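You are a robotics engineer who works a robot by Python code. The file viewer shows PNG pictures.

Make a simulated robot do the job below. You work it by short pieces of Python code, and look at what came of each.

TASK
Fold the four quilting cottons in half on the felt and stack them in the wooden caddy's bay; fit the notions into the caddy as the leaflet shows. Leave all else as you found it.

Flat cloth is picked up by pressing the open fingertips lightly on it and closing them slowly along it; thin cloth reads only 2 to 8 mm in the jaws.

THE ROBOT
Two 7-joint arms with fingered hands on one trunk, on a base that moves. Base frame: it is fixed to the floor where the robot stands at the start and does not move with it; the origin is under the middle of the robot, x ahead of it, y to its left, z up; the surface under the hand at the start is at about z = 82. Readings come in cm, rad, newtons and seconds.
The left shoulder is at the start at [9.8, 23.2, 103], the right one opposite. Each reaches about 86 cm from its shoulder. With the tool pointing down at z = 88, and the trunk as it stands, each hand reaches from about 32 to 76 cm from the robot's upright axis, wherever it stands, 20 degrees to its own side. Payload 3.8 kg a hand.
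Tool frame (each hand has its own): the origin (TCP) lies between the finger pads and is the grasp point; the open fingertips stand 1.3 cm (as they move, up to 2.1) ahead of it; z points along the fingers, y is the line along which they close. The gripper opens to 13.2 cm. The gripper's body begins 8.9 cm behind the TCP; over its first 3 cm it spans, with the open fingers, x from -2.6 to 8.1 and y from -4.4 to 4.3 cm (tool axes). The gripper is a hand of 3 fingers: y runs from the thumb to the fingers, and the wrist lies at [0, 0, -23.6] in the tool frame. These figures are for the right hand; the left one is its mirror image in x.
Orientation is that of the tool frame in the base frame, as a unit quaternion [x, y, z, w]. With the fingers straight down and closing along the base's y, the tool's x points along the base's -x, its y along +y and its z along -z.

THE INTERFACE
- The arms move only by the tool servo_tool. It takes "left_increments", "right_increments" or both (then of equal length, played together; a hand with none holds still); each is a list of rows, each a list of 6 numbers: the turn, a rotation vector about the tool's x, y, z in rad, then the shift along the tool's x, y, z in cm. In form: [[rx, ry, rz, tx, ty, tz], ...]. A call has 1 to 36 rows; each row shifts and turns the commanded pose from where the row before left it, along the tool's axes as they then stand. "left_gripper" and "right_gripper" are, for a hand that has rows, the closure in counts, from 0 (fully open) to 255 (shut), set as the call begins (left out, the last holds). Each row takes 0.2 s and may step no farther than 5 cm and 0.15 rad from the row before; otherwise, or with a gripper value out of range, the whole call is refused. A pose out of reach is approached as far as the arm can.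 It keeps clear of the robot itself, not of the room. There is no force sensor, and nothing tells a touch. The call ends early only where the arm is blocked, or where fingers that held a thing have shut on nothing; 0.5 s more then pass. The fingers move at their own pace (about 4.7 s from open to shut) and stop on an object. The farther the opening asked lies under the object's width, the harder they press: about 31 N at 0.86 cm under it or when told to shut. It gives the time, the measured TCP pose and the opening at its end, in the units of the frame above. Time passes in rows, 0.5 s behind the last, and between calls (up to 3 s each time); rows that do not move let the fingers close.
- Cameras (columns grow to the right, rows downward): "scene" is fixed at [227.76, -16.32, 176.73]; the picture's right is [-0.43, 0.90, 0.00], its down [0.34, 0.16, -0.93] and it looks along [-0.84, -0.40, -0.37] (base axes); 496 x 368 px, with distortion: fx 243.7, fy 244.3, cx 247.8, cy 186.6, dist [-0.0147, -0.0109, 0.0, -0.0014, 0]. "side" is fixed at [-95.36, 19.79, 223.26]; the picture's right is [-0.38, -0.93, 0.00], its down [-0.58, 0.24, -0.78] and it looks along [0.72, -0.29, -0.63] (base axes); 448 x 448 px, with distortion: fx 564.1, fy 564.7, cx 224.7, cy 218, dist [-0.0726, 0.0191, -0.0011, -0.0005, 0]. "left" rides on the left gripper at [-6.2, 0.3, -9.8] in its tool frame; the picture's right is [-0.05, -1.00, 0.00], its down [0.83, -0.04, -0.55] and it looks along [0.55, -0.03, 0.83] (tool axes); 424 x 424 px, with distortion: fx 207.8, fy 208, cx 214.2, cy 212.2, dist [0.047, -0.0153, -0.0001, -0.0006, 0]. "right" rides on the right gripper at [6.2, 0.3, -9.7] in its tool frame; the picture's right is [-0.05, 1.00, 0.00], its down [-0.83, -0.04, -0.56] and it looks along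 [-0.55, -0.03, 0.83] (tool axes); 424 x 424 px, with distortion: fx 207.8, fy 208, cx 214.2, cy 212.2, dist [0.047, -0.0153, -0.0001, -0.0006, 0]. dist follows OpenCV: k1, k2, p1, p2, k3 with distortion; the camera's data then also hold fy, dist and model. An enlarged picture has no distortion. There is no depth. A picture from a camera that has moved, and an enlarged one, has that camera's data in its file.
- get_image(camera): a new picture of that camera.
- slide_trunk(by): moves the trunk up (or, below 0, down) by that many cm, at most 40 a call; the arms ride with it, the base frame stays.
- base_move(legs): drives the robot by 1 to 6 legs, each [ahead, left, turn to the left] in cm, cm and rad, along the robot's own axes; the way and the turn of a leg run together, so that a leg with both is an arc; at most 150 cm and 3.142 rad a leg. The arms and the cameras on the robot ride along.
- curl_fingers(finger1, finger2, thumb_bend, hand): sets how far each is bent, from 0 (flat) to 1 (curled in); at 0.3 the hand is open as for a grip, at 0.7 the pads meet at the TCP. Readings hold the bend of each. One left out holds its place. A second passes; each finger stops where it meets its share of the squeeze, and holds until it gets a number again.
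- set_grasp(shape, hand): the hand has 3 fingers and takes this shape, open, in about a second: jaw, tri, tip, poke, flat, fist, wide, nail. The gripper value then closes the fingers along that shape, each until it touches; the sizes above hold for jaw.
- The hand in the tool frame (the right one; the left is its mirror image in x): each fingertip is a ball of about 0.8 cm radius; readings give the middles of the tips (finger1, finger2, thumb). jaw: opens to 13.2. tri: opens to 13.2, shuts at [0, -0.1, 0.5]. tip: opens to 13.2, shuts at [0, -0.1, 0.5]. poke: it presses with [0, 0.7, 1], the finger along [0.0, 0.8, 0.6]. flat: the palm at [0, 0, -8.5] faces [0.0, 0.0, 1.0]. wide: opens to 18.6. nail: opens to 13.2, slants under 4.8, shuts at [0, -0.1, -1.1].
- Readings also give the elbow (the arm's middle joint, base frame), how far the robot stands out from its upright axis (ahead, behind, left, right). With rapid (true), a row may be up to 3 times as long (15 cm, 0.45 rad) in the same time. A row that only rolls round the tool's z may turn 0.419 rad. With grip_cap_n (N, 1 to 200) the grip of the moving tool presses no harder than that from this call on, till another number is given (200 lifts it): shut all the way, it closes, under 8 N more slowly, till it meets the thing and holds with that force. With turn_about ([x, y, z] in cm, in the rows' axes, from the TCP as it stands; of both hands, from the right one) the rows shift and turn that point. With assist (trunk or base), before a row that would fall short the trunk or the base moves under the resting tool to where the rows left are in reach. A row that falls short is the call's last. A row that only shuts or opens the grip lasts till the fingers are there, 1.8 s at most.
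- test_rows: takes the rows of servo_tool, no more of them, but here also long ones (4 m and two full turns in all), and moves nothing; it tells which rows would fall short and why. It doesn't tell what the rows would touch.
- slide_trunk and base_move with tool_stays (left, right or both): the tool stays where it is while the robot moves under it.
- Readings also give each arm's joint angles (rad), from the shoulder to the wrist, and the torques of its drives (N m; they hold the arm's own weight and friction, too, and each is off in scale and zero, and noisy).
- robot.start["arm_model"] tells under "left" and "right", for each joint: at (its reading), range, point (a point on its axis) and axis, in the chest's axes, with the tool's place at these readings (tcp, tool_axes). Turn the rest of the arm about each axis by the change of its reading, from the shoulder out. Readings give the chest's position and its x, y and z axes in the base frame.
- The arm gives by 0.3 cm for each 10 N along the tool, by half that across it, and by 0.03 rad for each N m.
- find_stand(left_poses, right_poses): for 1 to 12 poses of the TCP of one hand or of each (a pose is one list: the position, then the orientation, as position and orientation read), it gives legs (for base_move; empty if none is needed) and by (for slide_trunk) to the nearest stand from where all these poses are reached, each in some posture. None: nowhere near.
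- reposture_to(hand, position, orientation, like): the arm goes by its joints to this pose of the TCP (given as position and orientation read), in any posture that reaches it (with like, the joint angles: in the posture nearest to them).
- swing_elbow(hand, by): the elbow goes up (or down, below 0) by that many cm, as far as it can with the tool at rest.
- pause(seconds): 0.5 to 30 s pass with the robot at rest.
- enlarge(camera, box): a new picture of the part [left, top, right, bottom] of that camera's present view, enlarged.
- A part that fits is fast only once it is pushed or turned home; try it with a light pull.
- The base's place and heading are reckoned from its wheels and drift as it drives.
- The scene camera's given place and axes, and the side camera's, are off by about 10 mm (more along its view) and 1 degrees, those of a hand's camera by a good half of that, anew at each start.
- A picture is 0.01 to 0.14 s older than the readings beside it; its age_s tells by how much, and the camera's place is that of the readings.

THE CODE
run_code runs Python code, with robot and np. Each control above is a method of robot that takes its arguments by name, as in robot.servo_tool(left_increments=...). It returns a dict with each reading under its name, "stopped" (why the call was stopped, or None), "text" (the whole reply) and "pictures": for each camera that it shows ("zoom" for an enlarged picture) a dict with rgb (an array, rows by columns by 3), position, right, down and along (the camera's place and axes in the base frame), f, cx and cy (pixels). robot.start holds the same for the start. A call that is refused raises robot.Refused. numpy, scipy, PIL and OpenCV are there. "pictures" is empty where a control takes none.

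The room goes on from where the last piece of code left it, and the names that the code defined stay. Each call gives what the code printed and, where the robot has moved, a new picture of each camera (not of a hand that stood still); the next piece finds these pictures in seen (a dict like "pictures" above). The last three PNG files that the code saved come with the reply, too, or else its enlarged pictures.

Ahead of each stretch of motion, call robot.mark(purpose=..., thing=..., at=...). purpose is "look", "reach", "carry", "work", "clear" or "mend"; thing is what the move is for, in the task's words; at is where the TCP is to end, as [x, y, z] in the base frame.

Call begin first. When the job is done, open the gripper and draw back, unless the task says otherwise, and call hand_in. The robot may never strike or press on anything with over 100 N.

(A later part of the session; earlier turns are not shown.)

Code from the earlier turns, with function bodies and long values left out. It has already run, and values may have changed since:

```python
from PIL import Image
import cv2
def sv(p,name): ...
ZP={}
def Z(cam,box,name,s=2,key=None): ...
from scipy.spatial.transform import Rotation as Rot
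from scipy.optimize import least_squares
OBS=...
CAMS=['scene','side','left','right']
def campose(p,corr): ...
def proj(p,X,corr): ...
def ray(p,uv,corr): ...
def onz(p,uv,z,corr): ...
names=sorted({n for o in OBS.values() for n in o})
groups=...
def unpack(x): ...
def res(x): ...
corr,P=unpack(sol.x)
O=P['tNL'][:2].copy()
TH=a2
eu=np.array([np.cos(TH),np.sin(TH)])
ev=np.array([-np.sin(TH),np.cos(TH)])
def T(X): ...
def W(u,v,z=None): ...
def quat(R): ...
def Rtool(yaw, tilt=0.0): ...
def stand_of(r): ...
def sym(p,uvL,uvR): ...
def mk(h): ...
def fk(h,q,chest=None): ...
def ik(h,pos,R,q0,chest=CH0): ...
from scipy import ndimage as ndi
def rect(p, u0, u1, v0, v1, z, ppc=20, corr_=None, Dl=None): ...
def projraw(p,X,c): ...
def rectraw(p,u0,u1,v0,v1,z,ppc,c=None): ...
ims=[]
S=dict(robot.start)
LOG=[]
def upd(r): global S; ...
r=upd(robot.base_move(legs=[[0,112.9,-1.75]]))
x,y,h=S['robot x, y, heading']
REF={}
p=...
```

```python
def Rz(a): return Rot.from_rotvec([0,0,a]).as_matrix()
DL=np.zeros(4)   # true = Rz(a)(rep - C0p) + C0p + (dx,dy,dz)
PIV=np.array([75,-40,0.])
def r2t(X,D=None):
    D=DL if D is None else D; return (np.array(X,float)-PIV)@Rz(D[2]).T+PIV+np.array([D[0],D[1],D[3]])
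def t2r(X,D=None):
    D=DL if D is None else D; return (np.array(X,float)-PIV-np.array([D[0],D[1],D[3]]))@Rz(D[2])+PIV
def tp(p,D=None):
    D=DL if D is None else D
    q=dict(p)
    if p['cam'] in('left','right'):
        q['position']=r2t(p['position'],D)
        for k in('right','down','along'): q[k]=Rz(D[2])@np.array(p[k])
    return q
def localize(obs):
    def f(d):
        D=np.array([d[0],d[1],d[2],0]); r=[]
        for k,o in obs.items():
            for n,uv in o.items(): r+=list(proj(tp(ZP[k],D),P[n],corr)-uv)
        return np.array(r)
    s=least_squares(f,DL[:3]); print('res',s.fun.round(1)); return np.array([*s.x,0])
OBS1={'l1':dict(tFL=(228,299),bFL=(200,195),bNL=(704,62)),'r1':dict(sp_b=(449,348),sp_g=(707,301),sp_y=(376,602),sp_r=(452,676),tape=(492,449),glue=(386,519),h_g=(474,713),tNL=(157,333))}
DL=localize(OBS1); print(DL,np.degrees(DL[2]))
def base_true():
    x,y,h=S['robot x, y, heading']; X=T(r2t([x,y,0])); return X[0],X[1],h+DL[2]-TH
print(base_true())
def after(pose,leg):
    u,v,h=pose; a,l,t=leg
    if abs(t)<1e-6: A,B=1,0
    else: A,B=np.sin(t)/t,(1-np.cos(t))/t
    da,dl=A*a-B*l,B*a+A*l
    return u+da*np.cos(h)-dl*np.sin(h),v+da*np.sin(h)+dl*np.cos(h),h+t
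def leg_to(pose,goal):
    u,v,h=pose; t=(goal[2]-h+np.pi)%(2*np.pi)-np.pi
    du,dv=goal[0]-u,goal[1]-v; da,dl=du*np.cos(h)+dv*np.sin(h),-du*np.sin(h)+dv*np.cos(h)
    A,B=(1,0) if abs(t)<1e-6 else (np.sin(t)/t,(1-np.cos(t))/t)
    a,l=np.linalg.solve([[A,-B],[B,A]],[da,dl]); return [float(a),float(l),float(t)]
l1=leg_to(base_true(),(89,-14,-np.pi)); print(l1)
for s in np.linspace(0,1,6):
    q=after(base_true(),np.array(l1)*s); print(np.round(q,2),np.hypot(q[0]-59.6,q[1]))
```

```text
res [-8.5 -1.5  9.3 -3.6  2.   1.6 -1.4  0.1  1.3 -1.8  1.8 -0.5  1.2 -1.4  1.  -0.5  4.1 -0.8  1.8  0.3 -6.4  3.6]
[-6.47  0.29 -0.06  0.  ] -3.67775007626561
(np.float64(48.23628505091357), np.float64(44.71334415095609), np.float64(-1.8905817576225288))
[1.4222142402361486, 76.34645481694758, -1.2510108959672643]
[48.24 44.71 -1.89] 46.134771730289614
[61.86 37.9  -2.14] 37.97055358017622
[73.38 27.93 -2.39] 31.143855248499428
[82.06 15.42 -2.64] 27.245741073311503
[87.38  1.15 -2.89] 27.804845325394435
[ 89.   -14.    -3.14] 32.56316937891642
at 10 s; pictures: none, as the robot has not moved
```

```python
OBS['side_bay'].pop('yFL',None)
OBS.update(OBS1)
OBS['side_bay1']=dict(wFL=(31,323),wFR=(556,136),wNR=(773,329),wNL=(223,543),iFL=(51,324),iFR=(552,144),iNR=(754,328),iNL=(236,531),fFR=(551,211),d_b=(135,582),d_g=(87,525),p_b=(134,530),p_g=(85,474),p_y=(38,418),yNR=(643,105),lfB=(812,400))
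OBS['scene_bay']=dict(iNR=(169,134),iNL=(801,210),iFL=(796,399),iFR=(110,307),wFL=(815,411),wFR=(88,313),wNL=(817,209),wNR=(155,128),p_b=(894,233),p_g=(895,281),p_y=(896,331),p_r=(897,383),d_b=(887,294),d_g=(888,343),d_y=(889,394),d_r=(890,447),yNL=(439,534),gNR=(525,542))
STAND={k:0 for k in OBS}; STAND['l1']=STAND['r1']=1
DLS={0:np.zeros(4),1:DL.copy()}
groups[3]+=['iFL','iFR','iNR','iNL']
EXTRA=[]
def BA(verbose=True):
    global corr,P,names
    names=sorted({n for o in OBS.values() for n in o})
    for n in names:
        if n not in P:
            k=[k for k in OBS if n in OBS[k]][0]; P[n]=onz(tp(ZP[k],DLS[STAND[k]]),OBS[k][n],84,corr)
    st=sorted(s for s in DLS if s)
    def unp(x):
        c={cm:x[6*i:6*i+6] for i,cm in enumerate(CAMS)}
        D={0:np.zeros(4)}; D.update({s:np.array([*x[24+3*i:27+3*i],0]) for i,s in enumerate(st)})
        o=24+3*len(st); return c,D,{n:x[o+3*i:o+3+3*i] for i,n in enumerate(names)}
    def f(x):
        c,D,Q=unp(x); r=[]
        for k,o in OBS.items():
            ns=list(o); e=proj(tp(ZP[k],D[STAND[k]]),np.array([Q[n] for n in ns]),c)-np.array([o[n] for n in ns]); r+=list(e.ravel()/(2.5 if ZP[k]['cam'] in('left','right') else 1.5))
        for cm in CAMS:
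            s=1 if cm in('scene','side') else 0.6
            r+=list(c[cm][:3]/(0.012*s))+list(c[cm][3:]/(np.array([.7,.7,1.2])*s))
        for g in groups:
            z=np.array([Q[n][2] for n in g]); r+=list((z-z.mean())/0.08)
        for e in EXTRA: r+=list(e(c,D,Q))
        return np.array(r)
    x0=np.concatenate([corr[c] for c in CAMS]+[DLS[s][:3] for s in st]+[P[n] for n in names])
    s=least_squares(f,x0,loss='soft_l1'); corr,D,Q=unp(s.x); P.update(Q); DLS.update(D)
    if verbose:
        for c in CAMS: print(c,np.degrees(corr[c][:3]),corr[c][3:])
        print({k:(v[:2],round(np.degrees(v[2]),2)) for k,v in DLS.items()})
        for k,o in OBS.items():
            e={n:np.round(proj(tp(ZP[k],DLS[STAND[k]]),P[n],corr)-o[n],1) for n in o}
            bad={n:v for n,v in e.items() if np.abs(v).max()>3.5}
            if bad: print(k,bad)
BA(); DL=DLS[1]
for n in ('tNL','tFL','tFR','iFL','iFR','iNR','iNL','fFR','bFL','d_b','sp_b'): print(n,T(P[n]))
print(base_true())
```

```text
scene [ 0.14 -0.27  0.46] [-0.13 -0.13 -0.2 ]
side [ 0.33 -0.01  0.04] [0.57 0.38 0.38]
left [ 0.12 -0.37  0.21] [ 0.1  -0.11  0.63]
right [ 0.06 -0.11 -0.09] [ 0.37  0.21 -0.91]
{0: (array([0., 0.]), np.float64(0.0)), 1: (array([-6.29,  0.29]), np.float64(-3.58))}
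r0 {'gNR': array([-3.6, -0.3])}
side_bay {'wNL': array([-1.9,  6.1])}
r1 {'tNL': array([-4.9,  2.1])}
tNL [ 0.07 -0.1  81.96]
tFL [59.3   0.2  82.03]
tFR [  59.87 -125.09   82.04]
iFL [ 24.56 -49.79  87.38]
iFR [ 24.16 -79.66  87.36]
iNR [  6.   -79.46  87.36]
iNL [  6.29 -49.55  87.38]
fFR [ 28.29 -82.7   79.11]
bFL [57.37 -5.46 82.18]
d_b [  8.42 -45.34  84.58]
sp_b [12.77 -3.66 87.37]
(np.float64(48.23380617262103), np.float64(44.72285362803524), np.float64(-1.8888090063166731))
at 10 s; pictures: none, as the robot has not moved
```

```python
OBS['side_bay'].pop('wNL')
def vline(p,uv,xy):
    t,d=ray(p,uv,corr); s=(np.array(xy)-t[:2])@d[:2]/(d[:2]@d[:2]); return t[2]+s*d[2]
print('bay floor',vline(ZP['side_bay1'],(551,211),P['iFR'][:2]),vline(ZP['scene_bay'],(166,214),P['iNR'][:2]))
OBS['side_bay1'].pop('fFR')
p0=base_true(); l1=leg_to(p0,(91,-12,-np.pi)); l2=leg_to(after(p0,l1),(86,-30,-np.pi)); print(l1,l2)
r=upd(robot.base_move(legs=[l1,l2])); print(r['text']); print(base_true())
```

```text
bay floor 82.95243038688193 82.90809801049392
[-1.4901182520346652, 75.89092271729679, -1.25278364727312] [5.000000000000002, 18.0, 0.0]
time: 19.2
left_position: [90.68, -21.91, 99.79]
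left_orientation: [0.992, 0.125, 0.003, 0.0]
left_grip_width: 13.19
left_shape: jaw
left_bend: [0.3, 0.3, 0.3]
left_fingertips: [[-1.2, 7.43, 0.56], [1.21, 7.4, 0.5], [-0.05, -7.46, 0.42]]
left_joint angles: [2.573, 1.208, -1.41, 1.941, -1.009, 1.695, -0.248]
left_joint torques: [11.8, -0.72, 5.45, -3.94, 0.09, 0.07, 0.11]
left_elbow: [106.91, -46.5, 118.28]
right_position: [69.13, 12.53, 101.42]
right_orientation: [0.992, 0.124, 0.003, -0.001]
right_grip_width: 13.19
right_shape: jaw
right_bend: [0.3, 0.3, 0.3]
right_fingertips: [[1.19, 7.42, 0.41], [-1.17, 7.42, 0.46], [0.02, -7.54, 0.35]]
right_joint angles: [2.67, 1.302, -1.761, 1.456, -1.086, 1.744, 2.25]
right_joint torques: [11.67, -0.91, 5.92, -1.79, 0.08, -0.02, 0.09]
right_elbow: [88.61, 34.1, 118.8]
trunk travel left (down, up): [-31.5, 16.7]
robot x, y, heading: [128.66, 0.44, -2.888]
stands out: [60.0, 29.0, 46.0, 50.0]
chest position: [123.5, -0.77, 101.55]
chest axes: [[-0.8252, -0.211, -0.524], [0.2476, -0.9689, 0.0002], [-0.5078, -0.1296, 0.8517]]
cut short: leg 1
(np.float64(85.7189414303064), np.float64(-29.19264092292499), np.float64(-3.115809006316673))
at 19 s; pictures: scene, right, left, side
```

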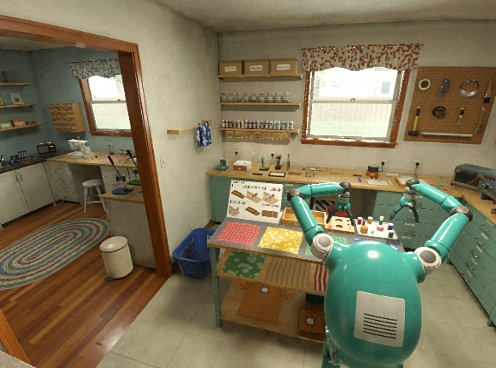

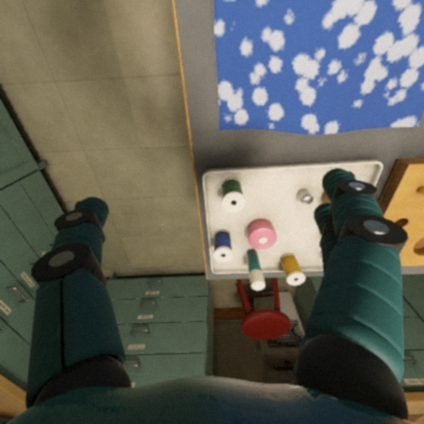

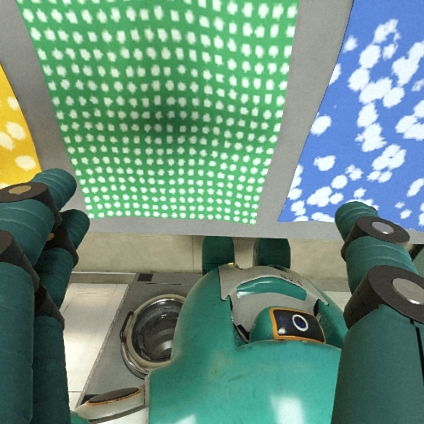

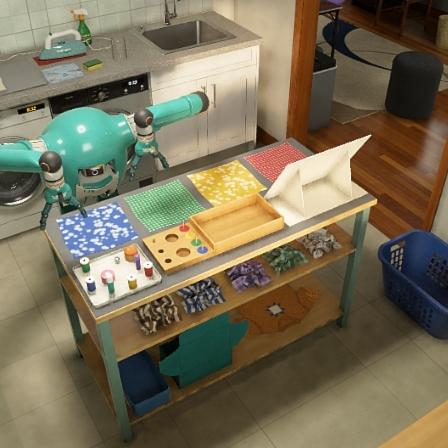

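```python
Z('right',[185,85,424,324],'a.png',key='r2')
Z('left',[0,0,424,424],'b.png',key='l2')
Z('side',[30,130,180,280],'c.png',key='s2')
for k in ('r2','l2'):
    p=tp(ZP[k])
    print(k,{n:proj(p,P[n],corr).round(0) for n in ('sp_g','sp_b','sp_y','tape','glue','thim','bNL','tNL','cFL','gFL','gFR','bFR','yFL')})
```

```text
r2 {'sp_g': array([150., 405.]), 'sp_b': array([111., 598.]), 'sp_y': array([372., 687.]), 'tape': array([256., 546.]), 'glue': array([236., 710.]), 'thim': array([417., 406.]), 'bNL': array([101., 141.]), 'tNL': array([ 59., 688.]), 'cFL': array([764., 287.]), 'gFL': array([ 1758., -1419.]), 'gFR': array([ 3367., -1576.]), 'bFR': array([ 1524., -1321.]), 'yFL': array([ 3700., -1637.])}
l2 {'sp_g': array([1955., -456.]), 'sp_b': array([ 3758., -2042.]), 'sp_y': array([ 10273., -12094.]), 'tape': array([ 2440., -1380.]), 'glue': array([ 45609., -41107.]), 'thim': array([1436., -535.]), 'bNL': array([1278.,   38.]), 'tNL': array([ 7393., -6278.]), 'cFL': array([ 878., -275.]), 'gFL': array([516., 442.]), 'gFR': array([176., 425.]), 'bFR': array([561., 437.]), 'yFL': array([116., 425.])}
at 19 s; pictures: a.png, b.png, c.png
```

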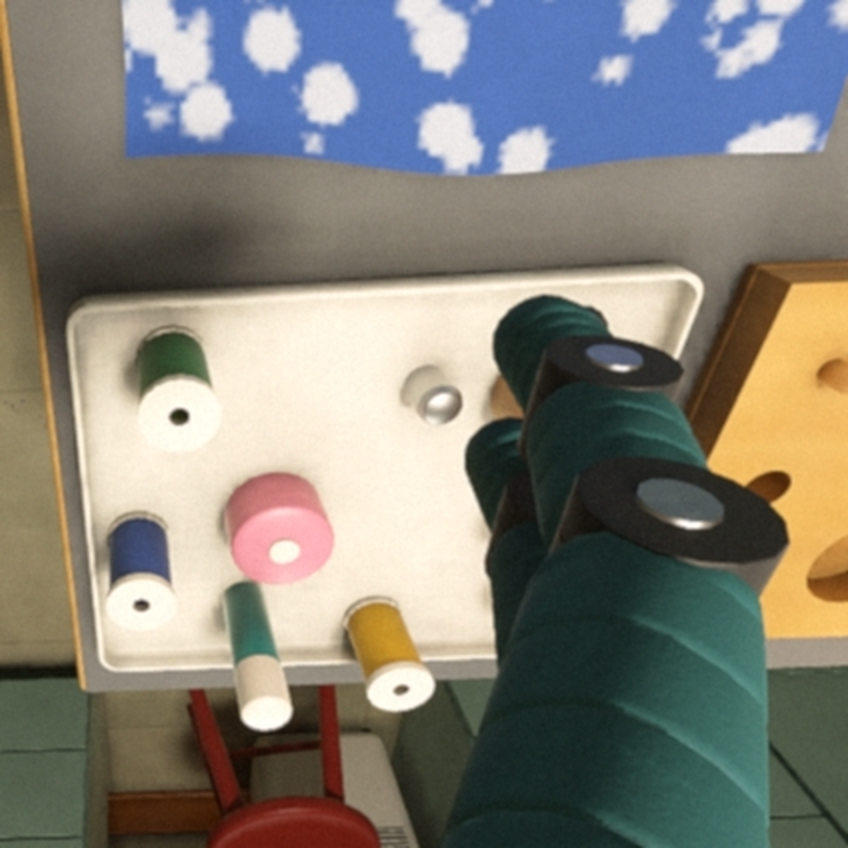

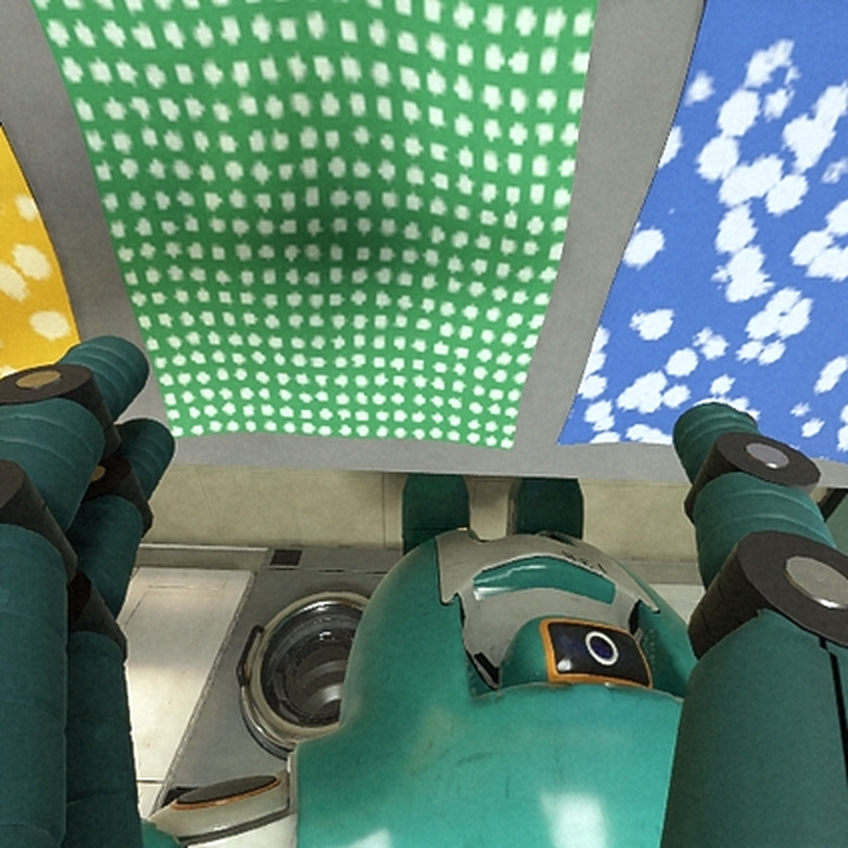

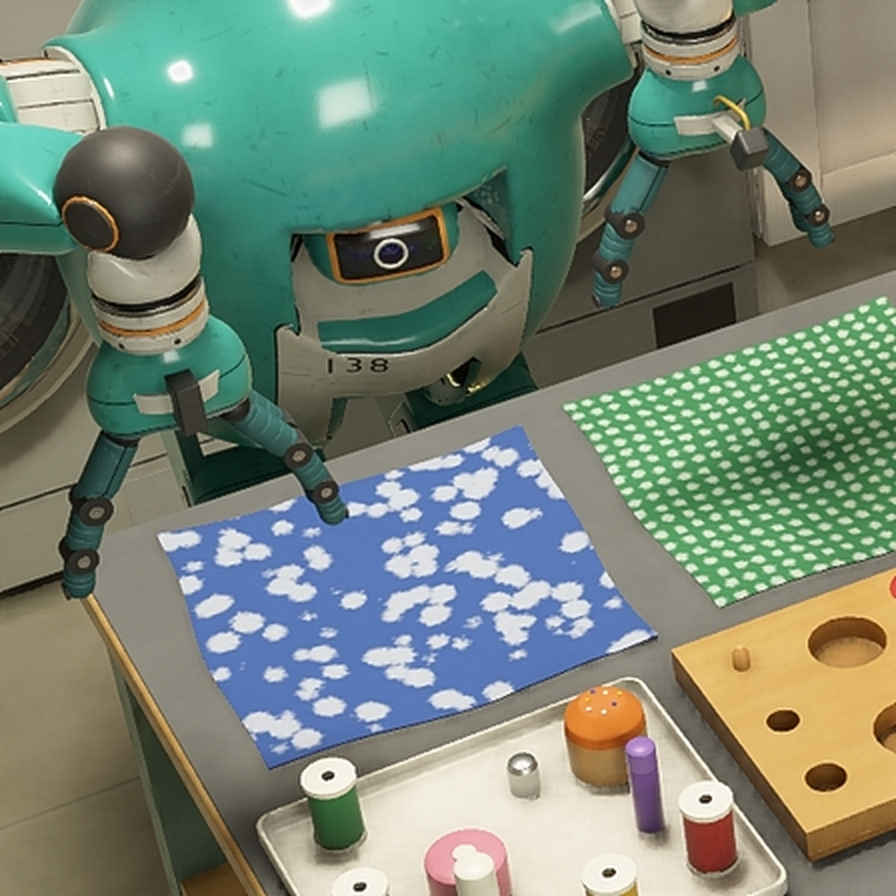

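```python
OBS['r2']=dict(sp_g=(179,416),sp_b=(141,605),sp_y=(401,690),tape=(285,552),glue=(266,712),thim=(439,405),bNL=(128,157),bNR=(825,151),cFL=(791,282))
OBS['l2']=dict(gFL=(512,448),gFR=(175,436),bFR=(558,443))
OBS['s2']=dict(bFL=(158,533),bFR=(522,426),bNR=(658,635),bNL=(269,769),gFL=(563,406),gNL=(721,608),cFL=(672,650),sp_g=(328,776),sp_r=(705,800))
STAND.update(r2=2,l2=2,s2=0); DLS[2]=localize({k:OBS[k] for k in('r2','l2')})
def tips(St,h):
    R=Rot.from_quat(St[h+'_orientation']).as_matrix(); return np.array(St[h+'_position'])+np.array(St[h+'_fingertips'])@R.T
TIPOBS=[('s2',2,tips(S,'right')[2],(79,584)),('s2',2,tips(S,'right')[1],(333,510)),('s2',2,tips(S,'left')[2],(606,294)),('s2',2,tips(S,'left')[0],(820,233)),
 ('side_hands',0,tips(robot.start,'left')[2],(368,562)),('side_hands',0,tips(robot.start,'left')[1],(108,644)),('side_hands',0,tips(robot.start,'right')[0],(699,333)),
 ('scene_tray',0,tips(robot.start,'left')[2],(793,82)),('scene_tray',0,tips(robot.start,'right')[1],(369,83)),('scene_tray',0,tips(robot.start,'right')[2],(122,36))]
def e_tips(c,D,Q): return np.concatenate([(proj(ZP[k],r2t(X,D[s]),c)-uv)/5 for k,s,X,uv in TIPOBS])
EXTRA[:]=[e_tips]
BA(); DL=DLS[2]; print(e_tips(corr,DLS,P).reshape(-1,2)*5)
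for n in ('tNL','tFL','tFR','iFL','iFR','iNR','iNL','bFL','bFR','bNL','bNR','d_b','sp_b'): print(n,T(P[n]))
print(base_true())
for c in('left','right'):
    p=robot.start['pictures'][c]; R=Rot.from_quat(robot.start[c+'_orientation']).as_matrix()
    q=dict(p); q['cam']=c
    print(c,projraw(q,tips(robot.start,c),corr)*1)
```

```text
res [ 0.5 -1.8  0.3 -0.   1.2 -1.  -0.3 -1.1  1.9  2.1  5.2  3.3 -2.7 -2.9 -7.5 -2.4  2.3  0.7  0.2 -3.   0.8 -0.6 -1.1 -3.8]
scene [ 0.15 -0.18  0.51] [-0.52 -0.11 -0.09]
side [0.35 0.02 0.12] [0.57 0.46 0.35]
left [ 0.45 -0.55  0.26] [ 0.27 -0.11  0.68]
right [ 0.   -0.21 -0.04] [ 0.28  0.2  -0.88]
{0: (array([0., 0.]), np.float64(0.0)), 1: (array([-6.06,  0.21]), np.float64(-3.58)), 2: (array([-7.04,  0.97]), np.float64(-4.94))}
r1 {'tNL': array([-3.8,  1.7])}
r2 {'thim': array([4.5, 2.5]), 'bNR': array([-6.1, -1.1])}
[[-2.42 -7.1 ]
 [-0.99 -4.38]
 [ 4.47  3.44]
 [ 2.7   7.8 ]
 [-1.43  0.18]
 [ 2.52  1.09]
 [ 1.14 -1.34]
 [-0.84  6.27]
 [ 0.11 -0.09]
 [-1.91 -4.55]]
tNL [ 0.18 -0.2  81.87]
tFL [59.4  -0.03 81.99]
tFR [  59.75 -125.31   82.01]
iFL [ 24.55 -49.95  87.34]
iFR [ 24.1  -79.82  87.32]
iNR [  5.92 -79.58  87.31]
iNL [  6.28 -49.67  87.33]
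bFL [57.5  -5.71 82.18]
bFR [ 56.08 -31.6   82.02]
bNL [31.21 -4.02 82.07]
bNR [ 29.95 -29.96  82.17]
d_b [  8.41 -45.46  84.53]
sp_b [12.85 -3.79 87.32]
(np.float64(85.72292413488785), np.float64(-29.865165583755644), np.float64(-3.139607031504541))
left [[ 60.79 179.06]
 [ 76.62 219.84]
 [351.22 211.96]]
right [[339.53 179.81]
 [328.47 213.92]
 [ 87.24 209.37]]
at 19 s; pictures: none, as the robot has not moved
```

```python
from scipy.interpolate import PchipInterpolator
from scipy.spatial.transform import Slerp
HANDS=('left','right')
def meas(h): return np.array(S[h+'_position'],float),Rot.from_quat(S[h+'_orientation']).as_matrix()
CMD={h:meas(h) for h in HANDS}
def sync():
    for h in HANDS: CMD[h]=meas(h)
def pose(u,v,z,yaw=np.pi,tilt=0.0):
    # table frame (true) -> told frame; yaw in the table frame
    return t2r(W(u,v,z)), Rz(-DL[2])@Rtool(TH+yaw,tilt)
def where(h,ps=None):
    p,R=meas(h) if ps is None else ps; return T(r2t(p))
def path(start,wps,vmax=3.0,wmax=0.14,n=None,ease=0.25,w=None):
    ps=[start]+list(wps); X=np.array([p[0] for p in ps]); Rs=Rot.from_matrix([p[1] for p in ps])
    ang=np.array([(Rs[i].inv()*Rs[i+1]).magnitude() for i in range(len(ps)-1)])
    d=np.maximum(np.maximum(np.linalg.norm(np.diff(X,axis=0),axis=1)/vmax,ang/wmax),1e-3) if w is None else np.array(w,float)
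    s=np.concatenate([[0],np.cumsum(d)])
    if n is None: n=max(1,int(np.ceil(s[-1]*1.05/(1-ease))))
    tt=np.linspace(0,1,2001); vel=np.minimum(1,np.minimum(tt,1-tt)/max(ease,1e-6)+0.05); c=np.concatenate([[0],np.cumsum((vel[1:]+vel[:-1])/2)]); c/=c[-1]
    ss=np.clip(np.interp(np.arange(1,n+1)/n,tt,c)*s[-1],0,s[-1])
    Xi=PchipInterpolator(s,X)(ss); Ri=Slerp(s,Rs)(ss).as_matrix()
    return [(Xi[i],Ri[i]) for i in range(n)]
def incs(start,ps):
    out=[]; p0,R0=start
    for p,R in ps:
        out.append([float(x) for x in list(Rot.from_matrix(R0.T@R).as_rotvec())+list(R0.T@(p-p0))]); p0,R0=p,R
    return out
def pair(wl,wr,vmax=3.0,wmax=0.14,n=None,ease=0.25,start=None):
    st=start or CMD
    def dur(s0,wps):
        ps=[s0]+list(wps); return np.array([max(np.linalg.norm(b[0]-a[0])/vmax,Rot.from_matrix(a[1].T@b[1]).magnitude()/wmax,1e-3) for a,b in zip(ps,ps[1:])])
    w=np.maximum(dur(st['left'],wl),dur(st['right'],wr))
    return dict(left=path(st['left'],wl,n=n,ease=ease,w=w),right=path(st['right'],wr,n=n,ease=ease,w=w))
def test(pp):
    r=robot.test_rows(**{h+'_increments':incs(CMD[h],ps) for h,ps in pp.items()}); return r['text']
def run(pp,grip=None,show=True,**kw):
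    a={h+'_increments':incs(CMD[h],ps) for h,ps in pp.items()}
    if grip is not None:
        for h in pp: a[h+'_gripper']=int(grip[h] if isinstance(grip,dict) else grip)
    r=upd(robot.servo_tool(**a,**kw))
    for h,ps in pp.items(): CMD[h]=ps[-1]
    if r['stopped']: print('STOPPED',r['stopped'])
    if show: rep(list(pp))
    return r
def rep(hs=HANDS):
    for h in hs:
        p,R=meas(h); print(h,'at',where(h),'err',p-CMD[h][0],'rot',np.degrees(Rot.from_matrix(R@CMD[h][1].T).as_rotvec()),'w',S[h+'_grip_width'],'tips',S[h+'_fingertips'],'\n   q',S[h+'_joint angles'],'tq',S[h+'_joint torques'])
def markT(purpose,thing,u,v,z): robot.mark(purpose=purpose,thing=thing,at=[float(x) for x in t2r(W(u,v,z))])
def both(u,v,z,ang=0.0,tilt=0.0,half=7.6,dz=(0,0)):
    # ang: turn of the pinch line in the table frame (ccw from +v)
    e=np.array([-np.sin(ang),np.cos(ang)])
    return pose(u-half*e[0],v-half*e[1],z+dz[0],np.pi+ang,tilt),pose(u+half*e[0],v+half*e[1],z+dz[1],np.pi+ang,tilt)
def bpath(lst,**kw):
    b=[both(*x) if not isinstance(x,dict) else both(**x) for x in lst]; return pair([x[0] for x in b],[x[1] for x in b],**kw)
ang=np.radians(-3.4)
pp=bpath([(43.35,-17.8,91,ang),(43.35,-17.8,85.4,ang)],vmax=2.5)
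print(len(pp['left']),test(pp))
print([where('left',p) for p in pp['left'][-1:]],[where('right',p) for p in pp['right'][-1:]])
end={h:pp[h][-1] for h in HANDS}
pp2=bpath([(43.35,-17.8,83.4,ang),(32,-17.8,95,ang,0.1),(42,-17.8,84.3,ang,0.45)],start=end,n=18)
print(test({h:pp[h]+pp2[h] for h in HANDS}) if len(pp['left'])+18<=36 else 'long')
```

```text
19 every row is in reach
left fingertips at the last pose, as now bent (base frame): [[93.6, -5.7, 84.9], [93.2, -3.3, 84.9], [78.8, -7.3, 85.0]]
right fingertips at the last pose, as now bent (base frame): [[90.2, 11.6, 84.9], [90.7, 9.2, 84.9], [75.8, 7.6, 85.0]]
[array([ 42.9 , -25.39,  85.4 ])] [array([ 43.8 , -10.21,  85.4 ])]
long
at 19 s; pictures: scene, side
```

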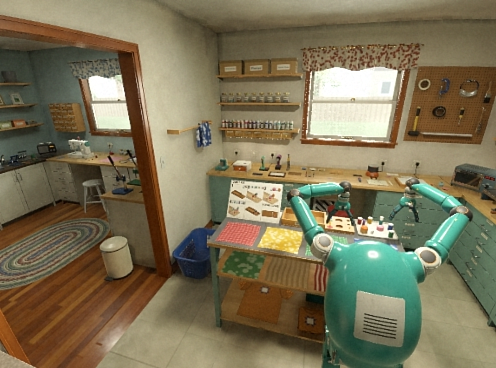

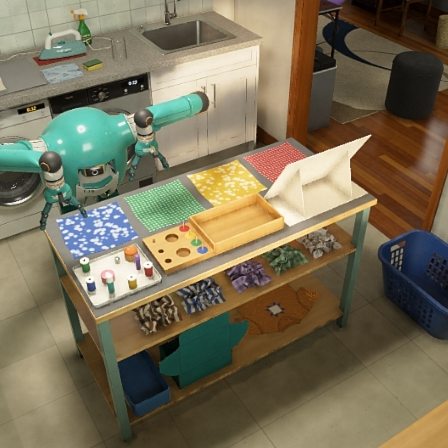

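```python
print(end['left'][0],end['right'][0])
pp2=bpath([(43.35,-17.8,83.4,ang),(32,-17.8,95,ang,0.1),(42,-17.8,84.3,ang,0.45)],start=end,n=12)
t=test({h:pp[h]+pp2[h] for h in HANDS}); print(t)
assert np.linalg.norm(end['left'][0][:2]-[86.1,-5.9])<0.3
markT('reach','blue quilting cotton',43.35,-17.8,84)
r=run(pp,grip=160)
```

```text
[86.07 -5.88 85.4 ] [83.17  9.04 85.4 ]
right hand would fall short: row 31 (row 31: joint 4 at its end (1 is at the shoulder); short by 1.2 cm and 0.017 rad; another posture of the arm reaches the last pose; with assist the robot looks for a place from which the rows are in reach)
left fingertips at the last pose, as now bent (base frame): [[91.4, -6.2, 80.6], [90.9, -3.8, 80.6], [78.0, -7.6, 87.2]]
right fingertips at the last pose, as now bent (base frame): [[88.0, 11.1, 80.7], [88.4, 8.7, 80.7], [75.1, 7.4, 87.2]]
left at [ 42.97 -25.43  85.35] err [ 0.08 -0.03 -0.05] rot [-0.23 -0.1   0.11] w 4.92 tips [[-1.26, 3.26, 0.54], [1.19, 3.27, 0.49], [0.05, -3.34, 0.45]] 
   q [2.613, 0.663, -1.778, 1.791, -1.089, 1.208, 1.447] tq [13.72, 4.06, 5.65, -3.59, 0.1, 0.03, 0.01]
right at [ 43.84 -10.29  85.44] err [ 0.05 -0.07  0.04] rot [ 0.16  0.02 -0.14] w 4.91 tips [[1.19, 3.23, 0.52], [-1.21, 3.25, 0.49], [0.05, -3.45, 0.38]] 
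   q [2.412, 1.429, -1.672, 2.224, -1.278, 1.393, 1.307] tq [9.69, 0.61, 5.86, -1.2, 0.03, -0.03, 0.14]
at 23 s; pictures: scene, right, left, side
```

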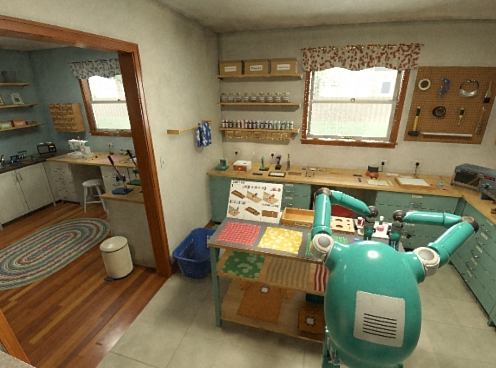

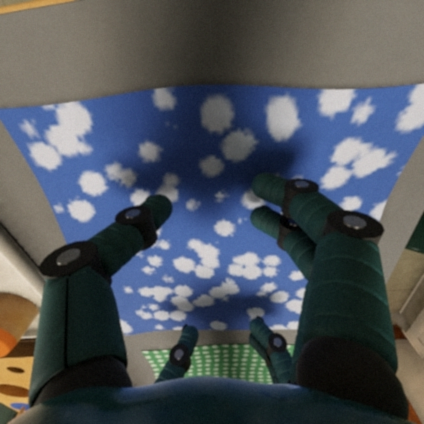

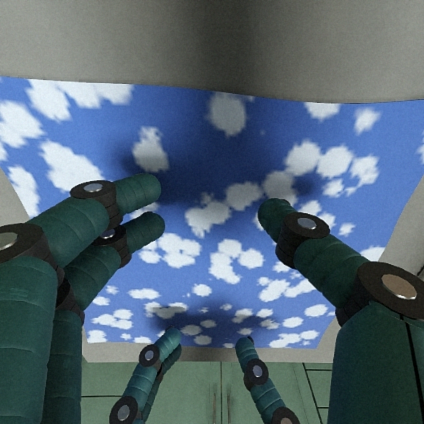

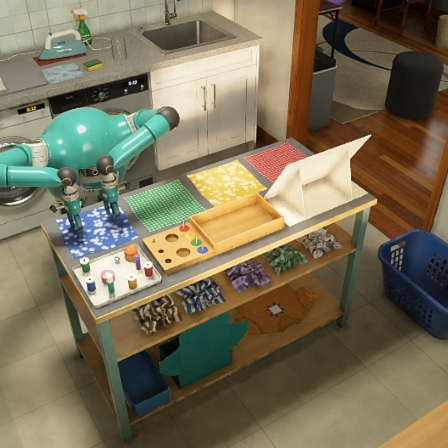

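```python
pr=Z('right',[0,0,424,424],'a.png',key='r3'); pl_=Z('left',[0,0,424,424],'b.png',key='l3')
ps3=Z('side',[50,170,135,255],'c.png',key='s3')
def match(p,ref,box,z,ppc=10,win=1.6,srch=1.5,step=1.5,thr=0.85,chan=0):
    u0,u1,v0,v1=box
    A=rect(ref,u0,u1,v0,v1,z,ppc)[...,chan].astype(np.float32); Bf=rect(p,u0,u1,v0,v1,z,ppc); B=Bf[...,chan].astype(np.float32)
    w=int(win*ppc); s=int(srch*ppc); out=[]
    for i in range(w+s,A.shape[0]-w-s,int(step*ppc)):
        for j in range(w+s,A.shape[1]-w-s,int(step*ppc)):
            t=A[i-w:i+w+1,j-w:j+w+1]
            if t.std()<15: continue
            m=cv2.matchTemplate(B[i-w-s:i+w+s+1,j-w-s:j+w+s+1],t,cv2.TM_CCOEFF_NORMED)
            _,mx,_,(a,b)=cv2.minMaxLoc(m)
            if mx<thr or a in(0,2*s) or b in(0,2*s): continue
            da=0.5*(m[b,a-1]-m[b,a+1])/(m[b,a-1]-2*m[b,a]+m[b,a+1]); db=0.5*(m[b-1,a]-m[b+1,a])/(m[b-1,a]-2*m[b,a]+m[b+1,a])
            X=W(u0+i/ppc,v0+j/ppc,z); Y=W(u0+(i+b+db-s)/ppc,v0+(j+a+da-s)/ppc,z)
            out.append((X,proj(p,Y,corr)))
    return out
def pnp(p,ms):
    X=np.array([m[0] for m in ms]); uv=np.array([m[1] for m in ms])
    def f(d):
        c=dict(corr); c[p['cam']]=d; return (proj(p,X,c)-uv).ravel()
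    s=least_squares(f,corr[p['cam']],loss='soft_l1',f_scale=2); return s.x,np.abs(s.fun).mean()
ZT=82.12
for p in (pr,pl_):
    q=tp(p); ms=match(q,REF['s_blue'],(26,62,-36,0),ZT); d,e=pnp(q,ms)
    print(p['cam'],len(ms),e,np.degrees(d[:3]),d[3:]); c=dict(corr); c[p['cam']]=d
    print(' cam shift (table frame)',T(campose(q,c)[1])-T(campose(q,corr)[1]))
    p['pnp']=d
    for h in HANDS: print('  ',h,proj(q,r2t(tips(S,h)),corr).round(0).tolist())
Z('right',[0,0,424,424],'a.png');Z('left',[0,0,424,424],'b.png');Z('side',[50,170,135,255],'c.png');
```

```text
right 106 1.092657078895827 [-0.01 -0.18 -0.38] [-0.16  0.15 -1.04]
 cam shift (table frame) [-0.41  0.17  0.11]
   left [[508.0, 677.0], [511.0, 652.0], [376.0, 669.0]]
   right [[535.0, 363.0], [530.0, 434.0], [308.0, 411.0]]
left 107 0.9562174506222985 [ 0.4  -0.78  0.03] [0.47 0.13 0.77]
 cam shift (table frame) [-0.2   0.26  0.06]
   left [[288.0, 366.0], [299.0, 447.0], [545.0, 423.0]]
   right [[339.0, 710.0], [335.0, 685.0], [485.0, 706.0]]
at 23 s; pictures: a.png, b.png, c.png
```

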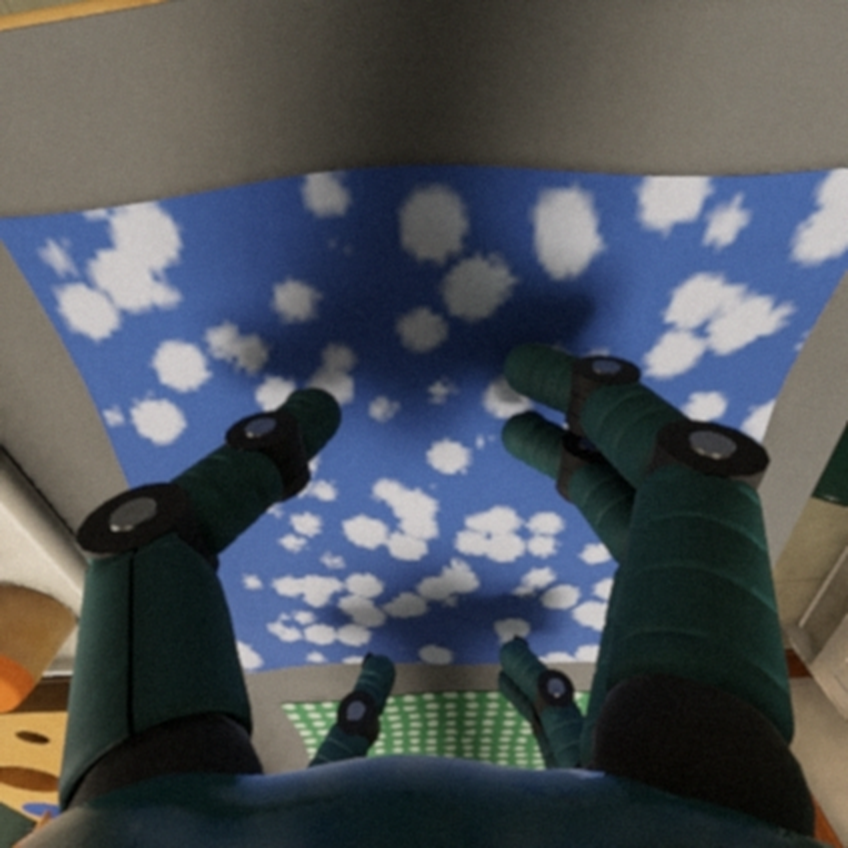

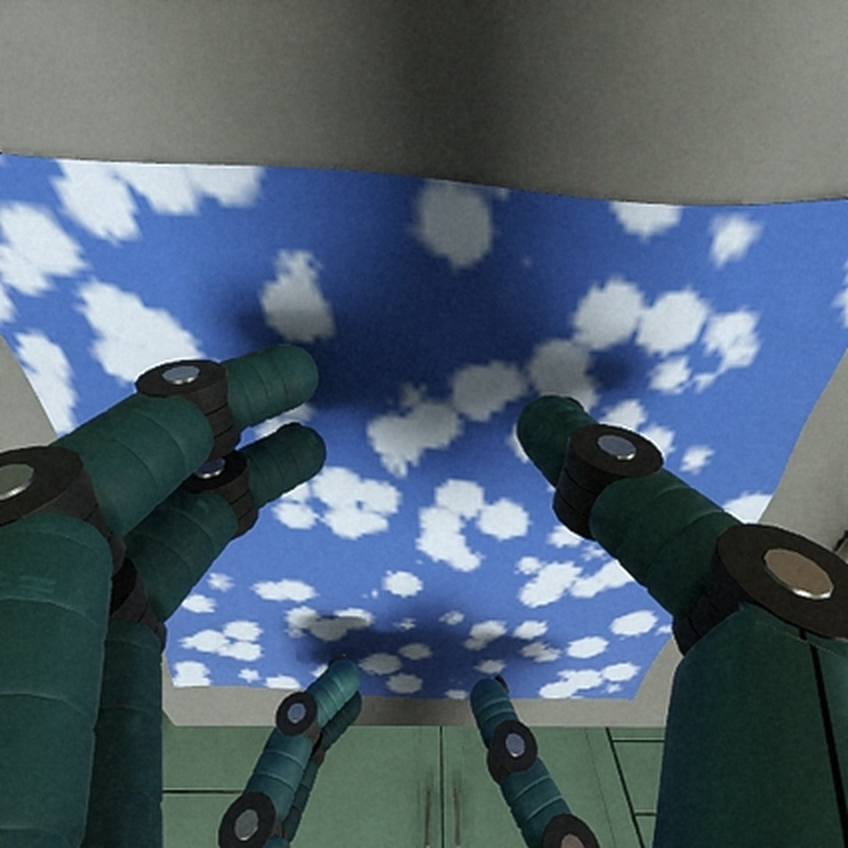

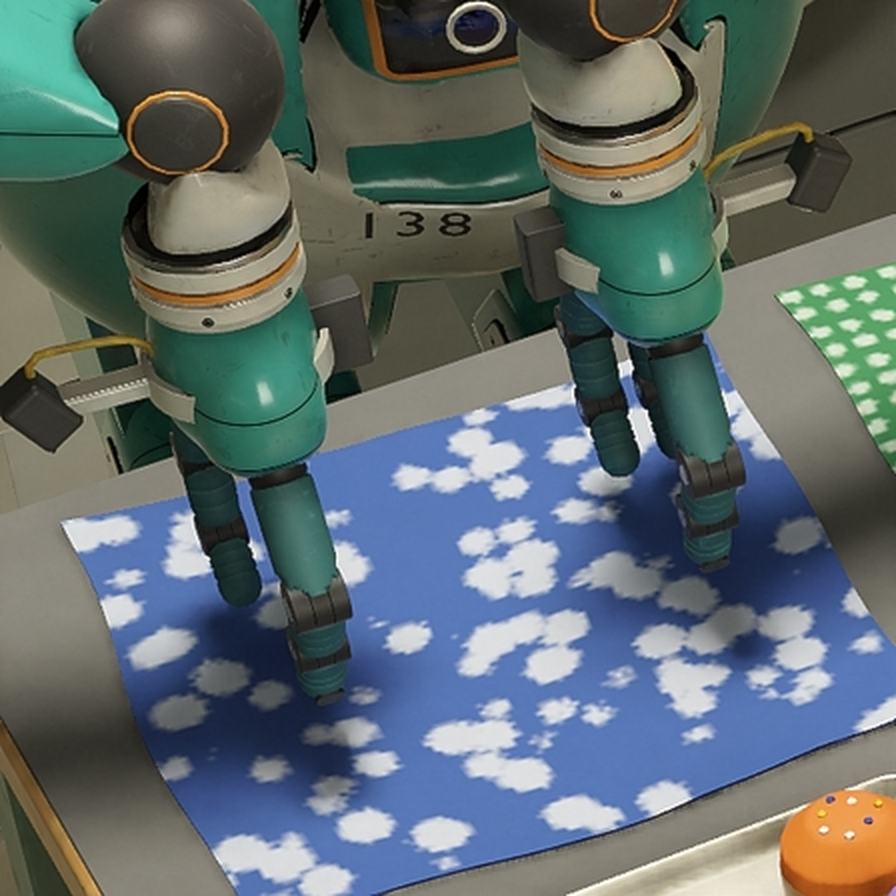

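```python
def tri(rays):
    A=np.zeros((3,3)); b=np.zeros(3)
    for t,d in rays: M=np.eye(3)-np.outer(d,d); A+=M; b+=M@t
    X=np.linalg.solve(A,b); return X,[round(float(np.linalg.norm(np.cross(X-t,d))),2) for t,d in rays]
def cp(p):
    c=dict(corr); c[p['cam']]=p['pnp']; return c
for h,i,a,b in (('right',1,(528,436),(343,675)),('right',2,(313,416),(488,694)),('left',1,(514,653),(300,449)),('left',2,(378,668),(547,424))):
    X,e=tri([ray(tp(pr),a,cp(pr)),ray(tp(pl_),b,cp(pl_))]); print(h,i,T(X),T(X)-T(r2t(tips(S,h)[i])),e)
```

```text
right 1 [ 46.54 -11.76  84.81] [-0.46 -0.06 -0.14] [0.06, 0.06]
right 2 [ 40.02 -10.25  84.86] [-0.38 -0.22 -0.2 ] [0.06, 0.06]
left 1 [ 46.09 -24.2   85.07] [-0.21  0.24  0.21] [0.0, 0.0]
left 2 [ 39.43 -24.94  85.03] [-0.2   0.25  0.14] [0.03, 0.03]
at 23 s; pictures: none, as the robot has not moved
```

```python
def clothmask(im):
    f=im.astype(float); sat=f.max(2)-f.min(2); m=(sat>55)|(f.min(2)>190)
    m=ndi.binary_opening(ndi.binary_closing(m,iterations=2),iterations=2); m=ndi.binary_fill_holes(m)
    L,n=ndi.label(m); return L==L[m.shape[0]//2,m.shape[1]//2]
def edges(ref,box,ppc=20):
    im=rect(ref,*box,ZT,ppc); m=clothmask(im)
    def at(v):
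        j=int((v-box[2])*ppc); c=np.where(m[:,j])[0]; return box[0]+c.min()/ppc,box[0]+c.max()/ppc
    ii,jj=np.where(m); return at,(box[0]+ii.mean()/ppc,box[2]+jj.mean()/ppc),m.sum()/ppc**2
at,c,a=edges(REF['s_blue'],(28.6,58.8,-33.5,-2)); print(c,a)
for v in (-29,-25.2,-21,-18,-14,-10.3,-7): print(v,np.round(at(v),2),np.round(np.mean(at(v)),2))
OFF={'left':np.array([-0.2,0.25,0.17]),'right':np.array([-0.42,-0.14,-0.17])}
def both(u,v,z,ang=0.0,tilt=0.0,half=7.6,dz=(0,0)):
    e=np.array([-np.sin(ang),np.cos(ang)]); out=[]
    for h,s,d in (('left',-1,dz[0]),('right',1,dz[1])):
        X=np.array([u+s*half*e[0],v+s*half*e[1],z+d])-OFF[h]; out.append(pose(*X,np.pi+ang,tilt))
    return out
uL,uR=np.mean(at(-25.3)),np.mean(at(-10.2)); uc=(uL+uR)/2; print(uL,uR,np.degrees(np.arctan2(uR-uL,15.1)))
ang=-np.arctan2(uR-uL,15.1)
r=run(bpath([(uc,-17.8,83.35,ang)],vmax=0.5))
```

```text
(np.float64(42.525939686054215), np.float64(-20.23817192085124)) 517.1275
-29 [30.15 55.8 ] 42.98
-25.2 [30.1 55.5] 42.8
-21 [29.9  55.85] 42.88
-18 [29.75 56.15] 42.95
-14 [30.15 56.35] 43.25
-10.3 [30.8  48.35] 39.58
-7 [31.1 47.7] 39.4
42.625 39.525 -11.601511532012763
left at [ 42.86 -25.6   83.16] err [ 0.08 -0.09 -0.02] rot [-0.28 -0.23 -0.19] w 4.92 tips [[-1.26, 3.26, 0.54], [1.19, 3.27, 0.49], [0.05, -3.34, 0.45]] 
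   q [2.621, 0.641, -1.85, 1.801, -1.091, 1.133, 1.698] tq [13.43, 3.29, 5.35, -3.9, 0.15, 0.02, 0.05]
right at [ 39.99 -10.31  83.59] err [ 0.05 -0.09  0.07] rot [ 0.    0.   -0.03] w 4.94 tips [[1.19, 3.23, 0.52], [-1.21, 3.25, 0.49], [0.05, -3.45, 0.38]] 
   q [2.334, 1.368, -1.663, 2.089, -1.319, 1.375, 0.962] tq [9.99, 1.01, 5.94, -1.15, -0.1, 0.16, 0.03]
at 26 s; pictures: scene, right, left, side
```

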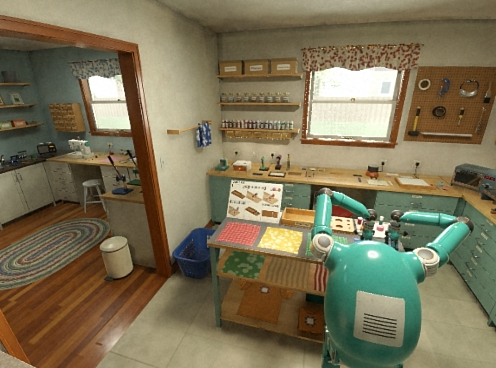

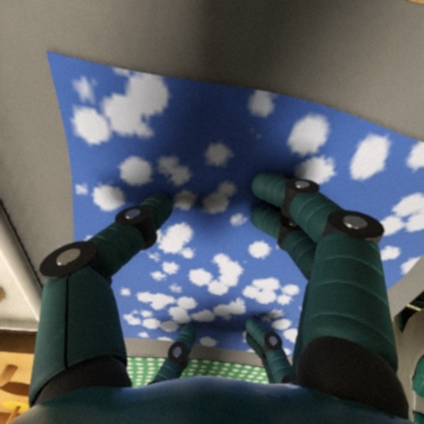

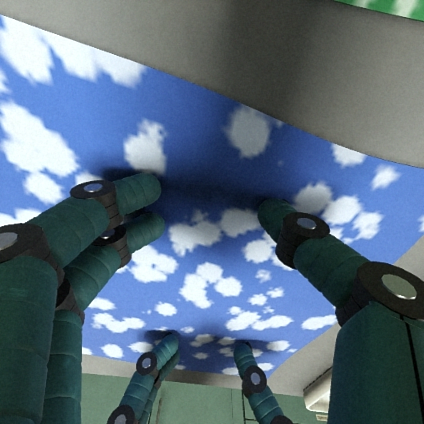

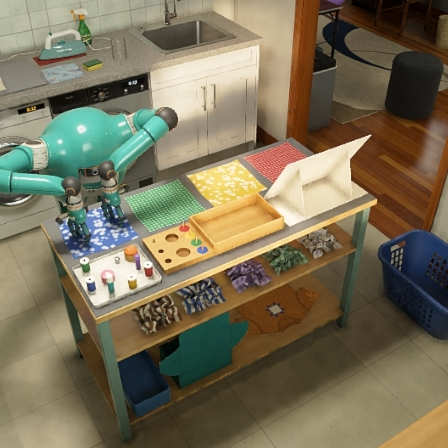

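```python
at,c,a=edges(ZP['s2'],(28.6,58.8,-33.5,-2)); print(c,a)
for v in (-29,-25.2,-21,-18,-14,-10.3,-7): print(v,np.round(at(v),2),np.round(np.mean(at(v)),2))
pr=Z('right',[0,0,424,424],'a.png'); pl_=Z('left',[0,0,424,424],'b.png')
for p in (pr,pl_):
    q=tp(p); ms=match(q,ZP['s2'],(26,62,-36,0),ZT); d,e=pnp(q,ms)
    c=dict(corr); c[p['cam']]=d; p['pnp']=d
    print(p['cam'],len(ms),e,' cam shift',T(campose(q,c)[1])-T(campose(q,corr)[1]))
```

```text
(np.float64(43.168424179161136), np.float64(-17.44890567470108)) 658.625
-29 [30.2 55.8] 43.0
-25.2 [30.2 55.5] 42.85
-21 [30.   55.85] 42.92
-18 [29.85 55.95] 42.9
-14 [30.25 56.35] 43.3
-10.3 [30.9 56.5] 43.7
-7 [31.2  56.75] 43.98
right 121 0.8966767816763658  cam shift [-0.27  0.17  0.09]
left 114 1.0313905903968017  cam shift [-0.14  0.24  0.06]
at 26 s; pictures: a.png, b.png
```

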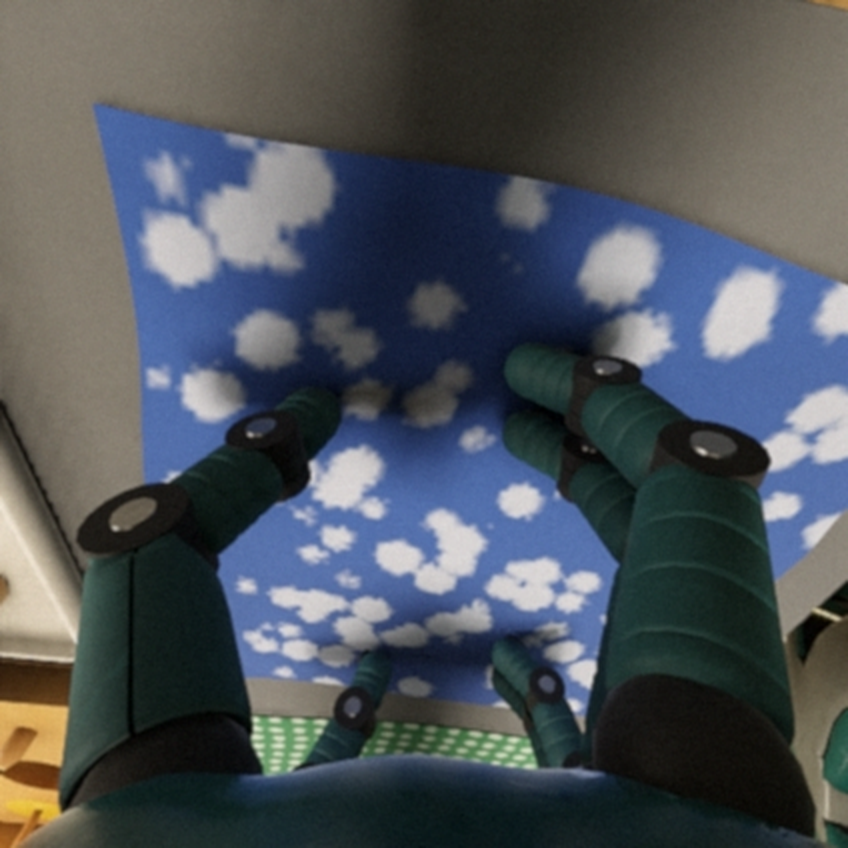

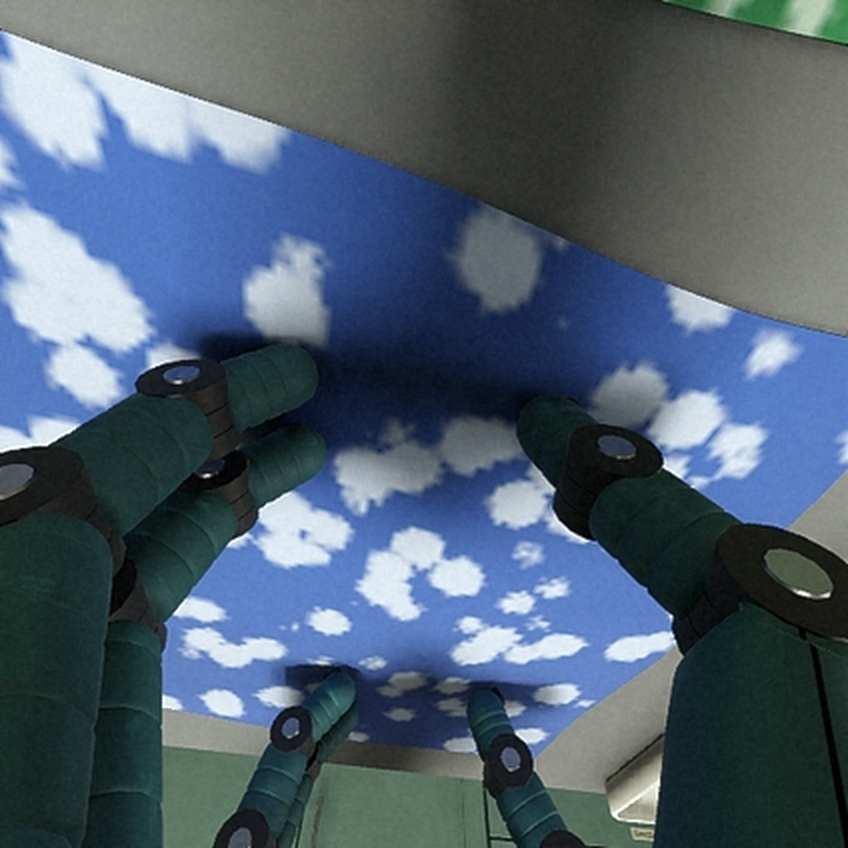

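```python
OFF={'left':np.array([-0.15,0.25,0.12]),'right':np.array([-0.3,-0.1,0.0])}
uc=43.28; ang=np.radians(-3.3)
markT('mend','blue quilting cotton',uc,-17.7,83.1)
r=run(bpath([(41.5,-17.8,83.9,0.15),(uc,-17.7,83.9,ang),(uc,-17.7,83.1,ang)],vmax=0.8,wmax=0.08))
```

```text
left at [ 43.07 -25.6   83.1 ] err [ 0.09 -0.04  0.12] rot [-0.15 -0.18  0.01] w 4.93 tips [[-1.18, 3.19, 0.47], [1.3, 3.21, 0.58], [0.05, -3.34, 0.45]] 
   q [2.588, 0.651, -1.808, 1.81, -1.126, 1.161, 1.466] tq [12.27, 2.05, 4.52, -3.2, 0.03, -0.18, 0.13]
right at [ 44.11 -10.07  83.5 ] err [ 0.1  -0.03  0.4 ] rot [0.07 0.09 0.08] w 4.94 tips [[1.19, 3.23, 0.52], [-1.21, 3.25, 0.49], [0.05, -3.45, 0.38]] 
   q [2.374, 1.431, -1.691, 2.246, -1.326, 1.354, 1.314] tq [7.02, 0.0, 4.21, -0.51, -0.13, -0.48, 0.09]
at 28 s; pictures: scene, right, left, side
```

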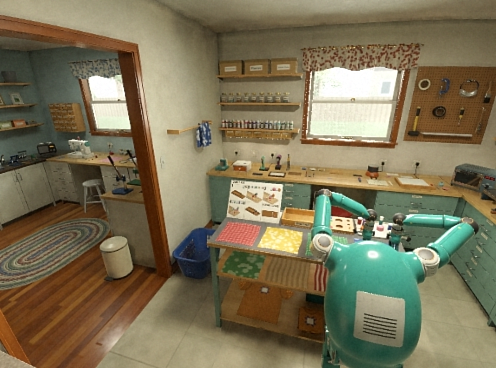

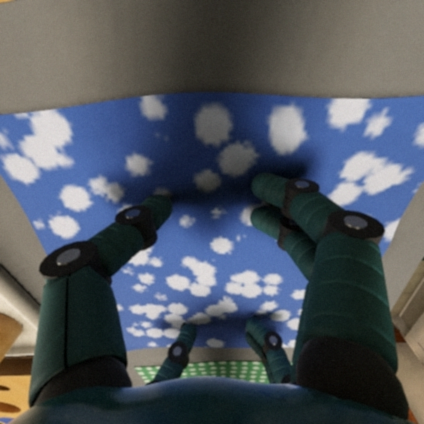

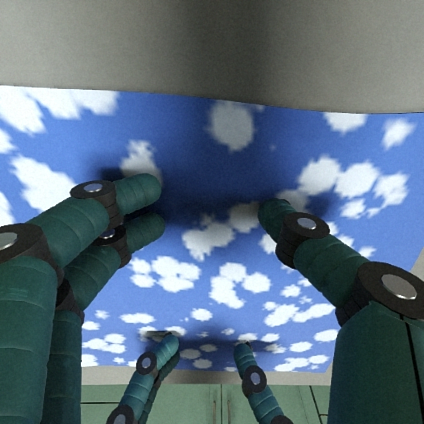

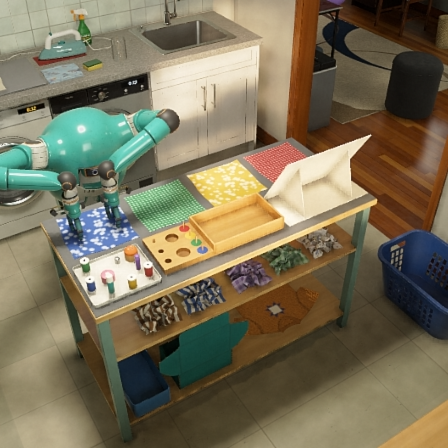

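```python
Z('left',[120,300,280,400],'a.png');Z('right',[130,290,290,390],'b.png');Z('side',[60,200,130,245],'c.png');
```

```text
at 28 s; pictures: a.png, b.png, c.png
```

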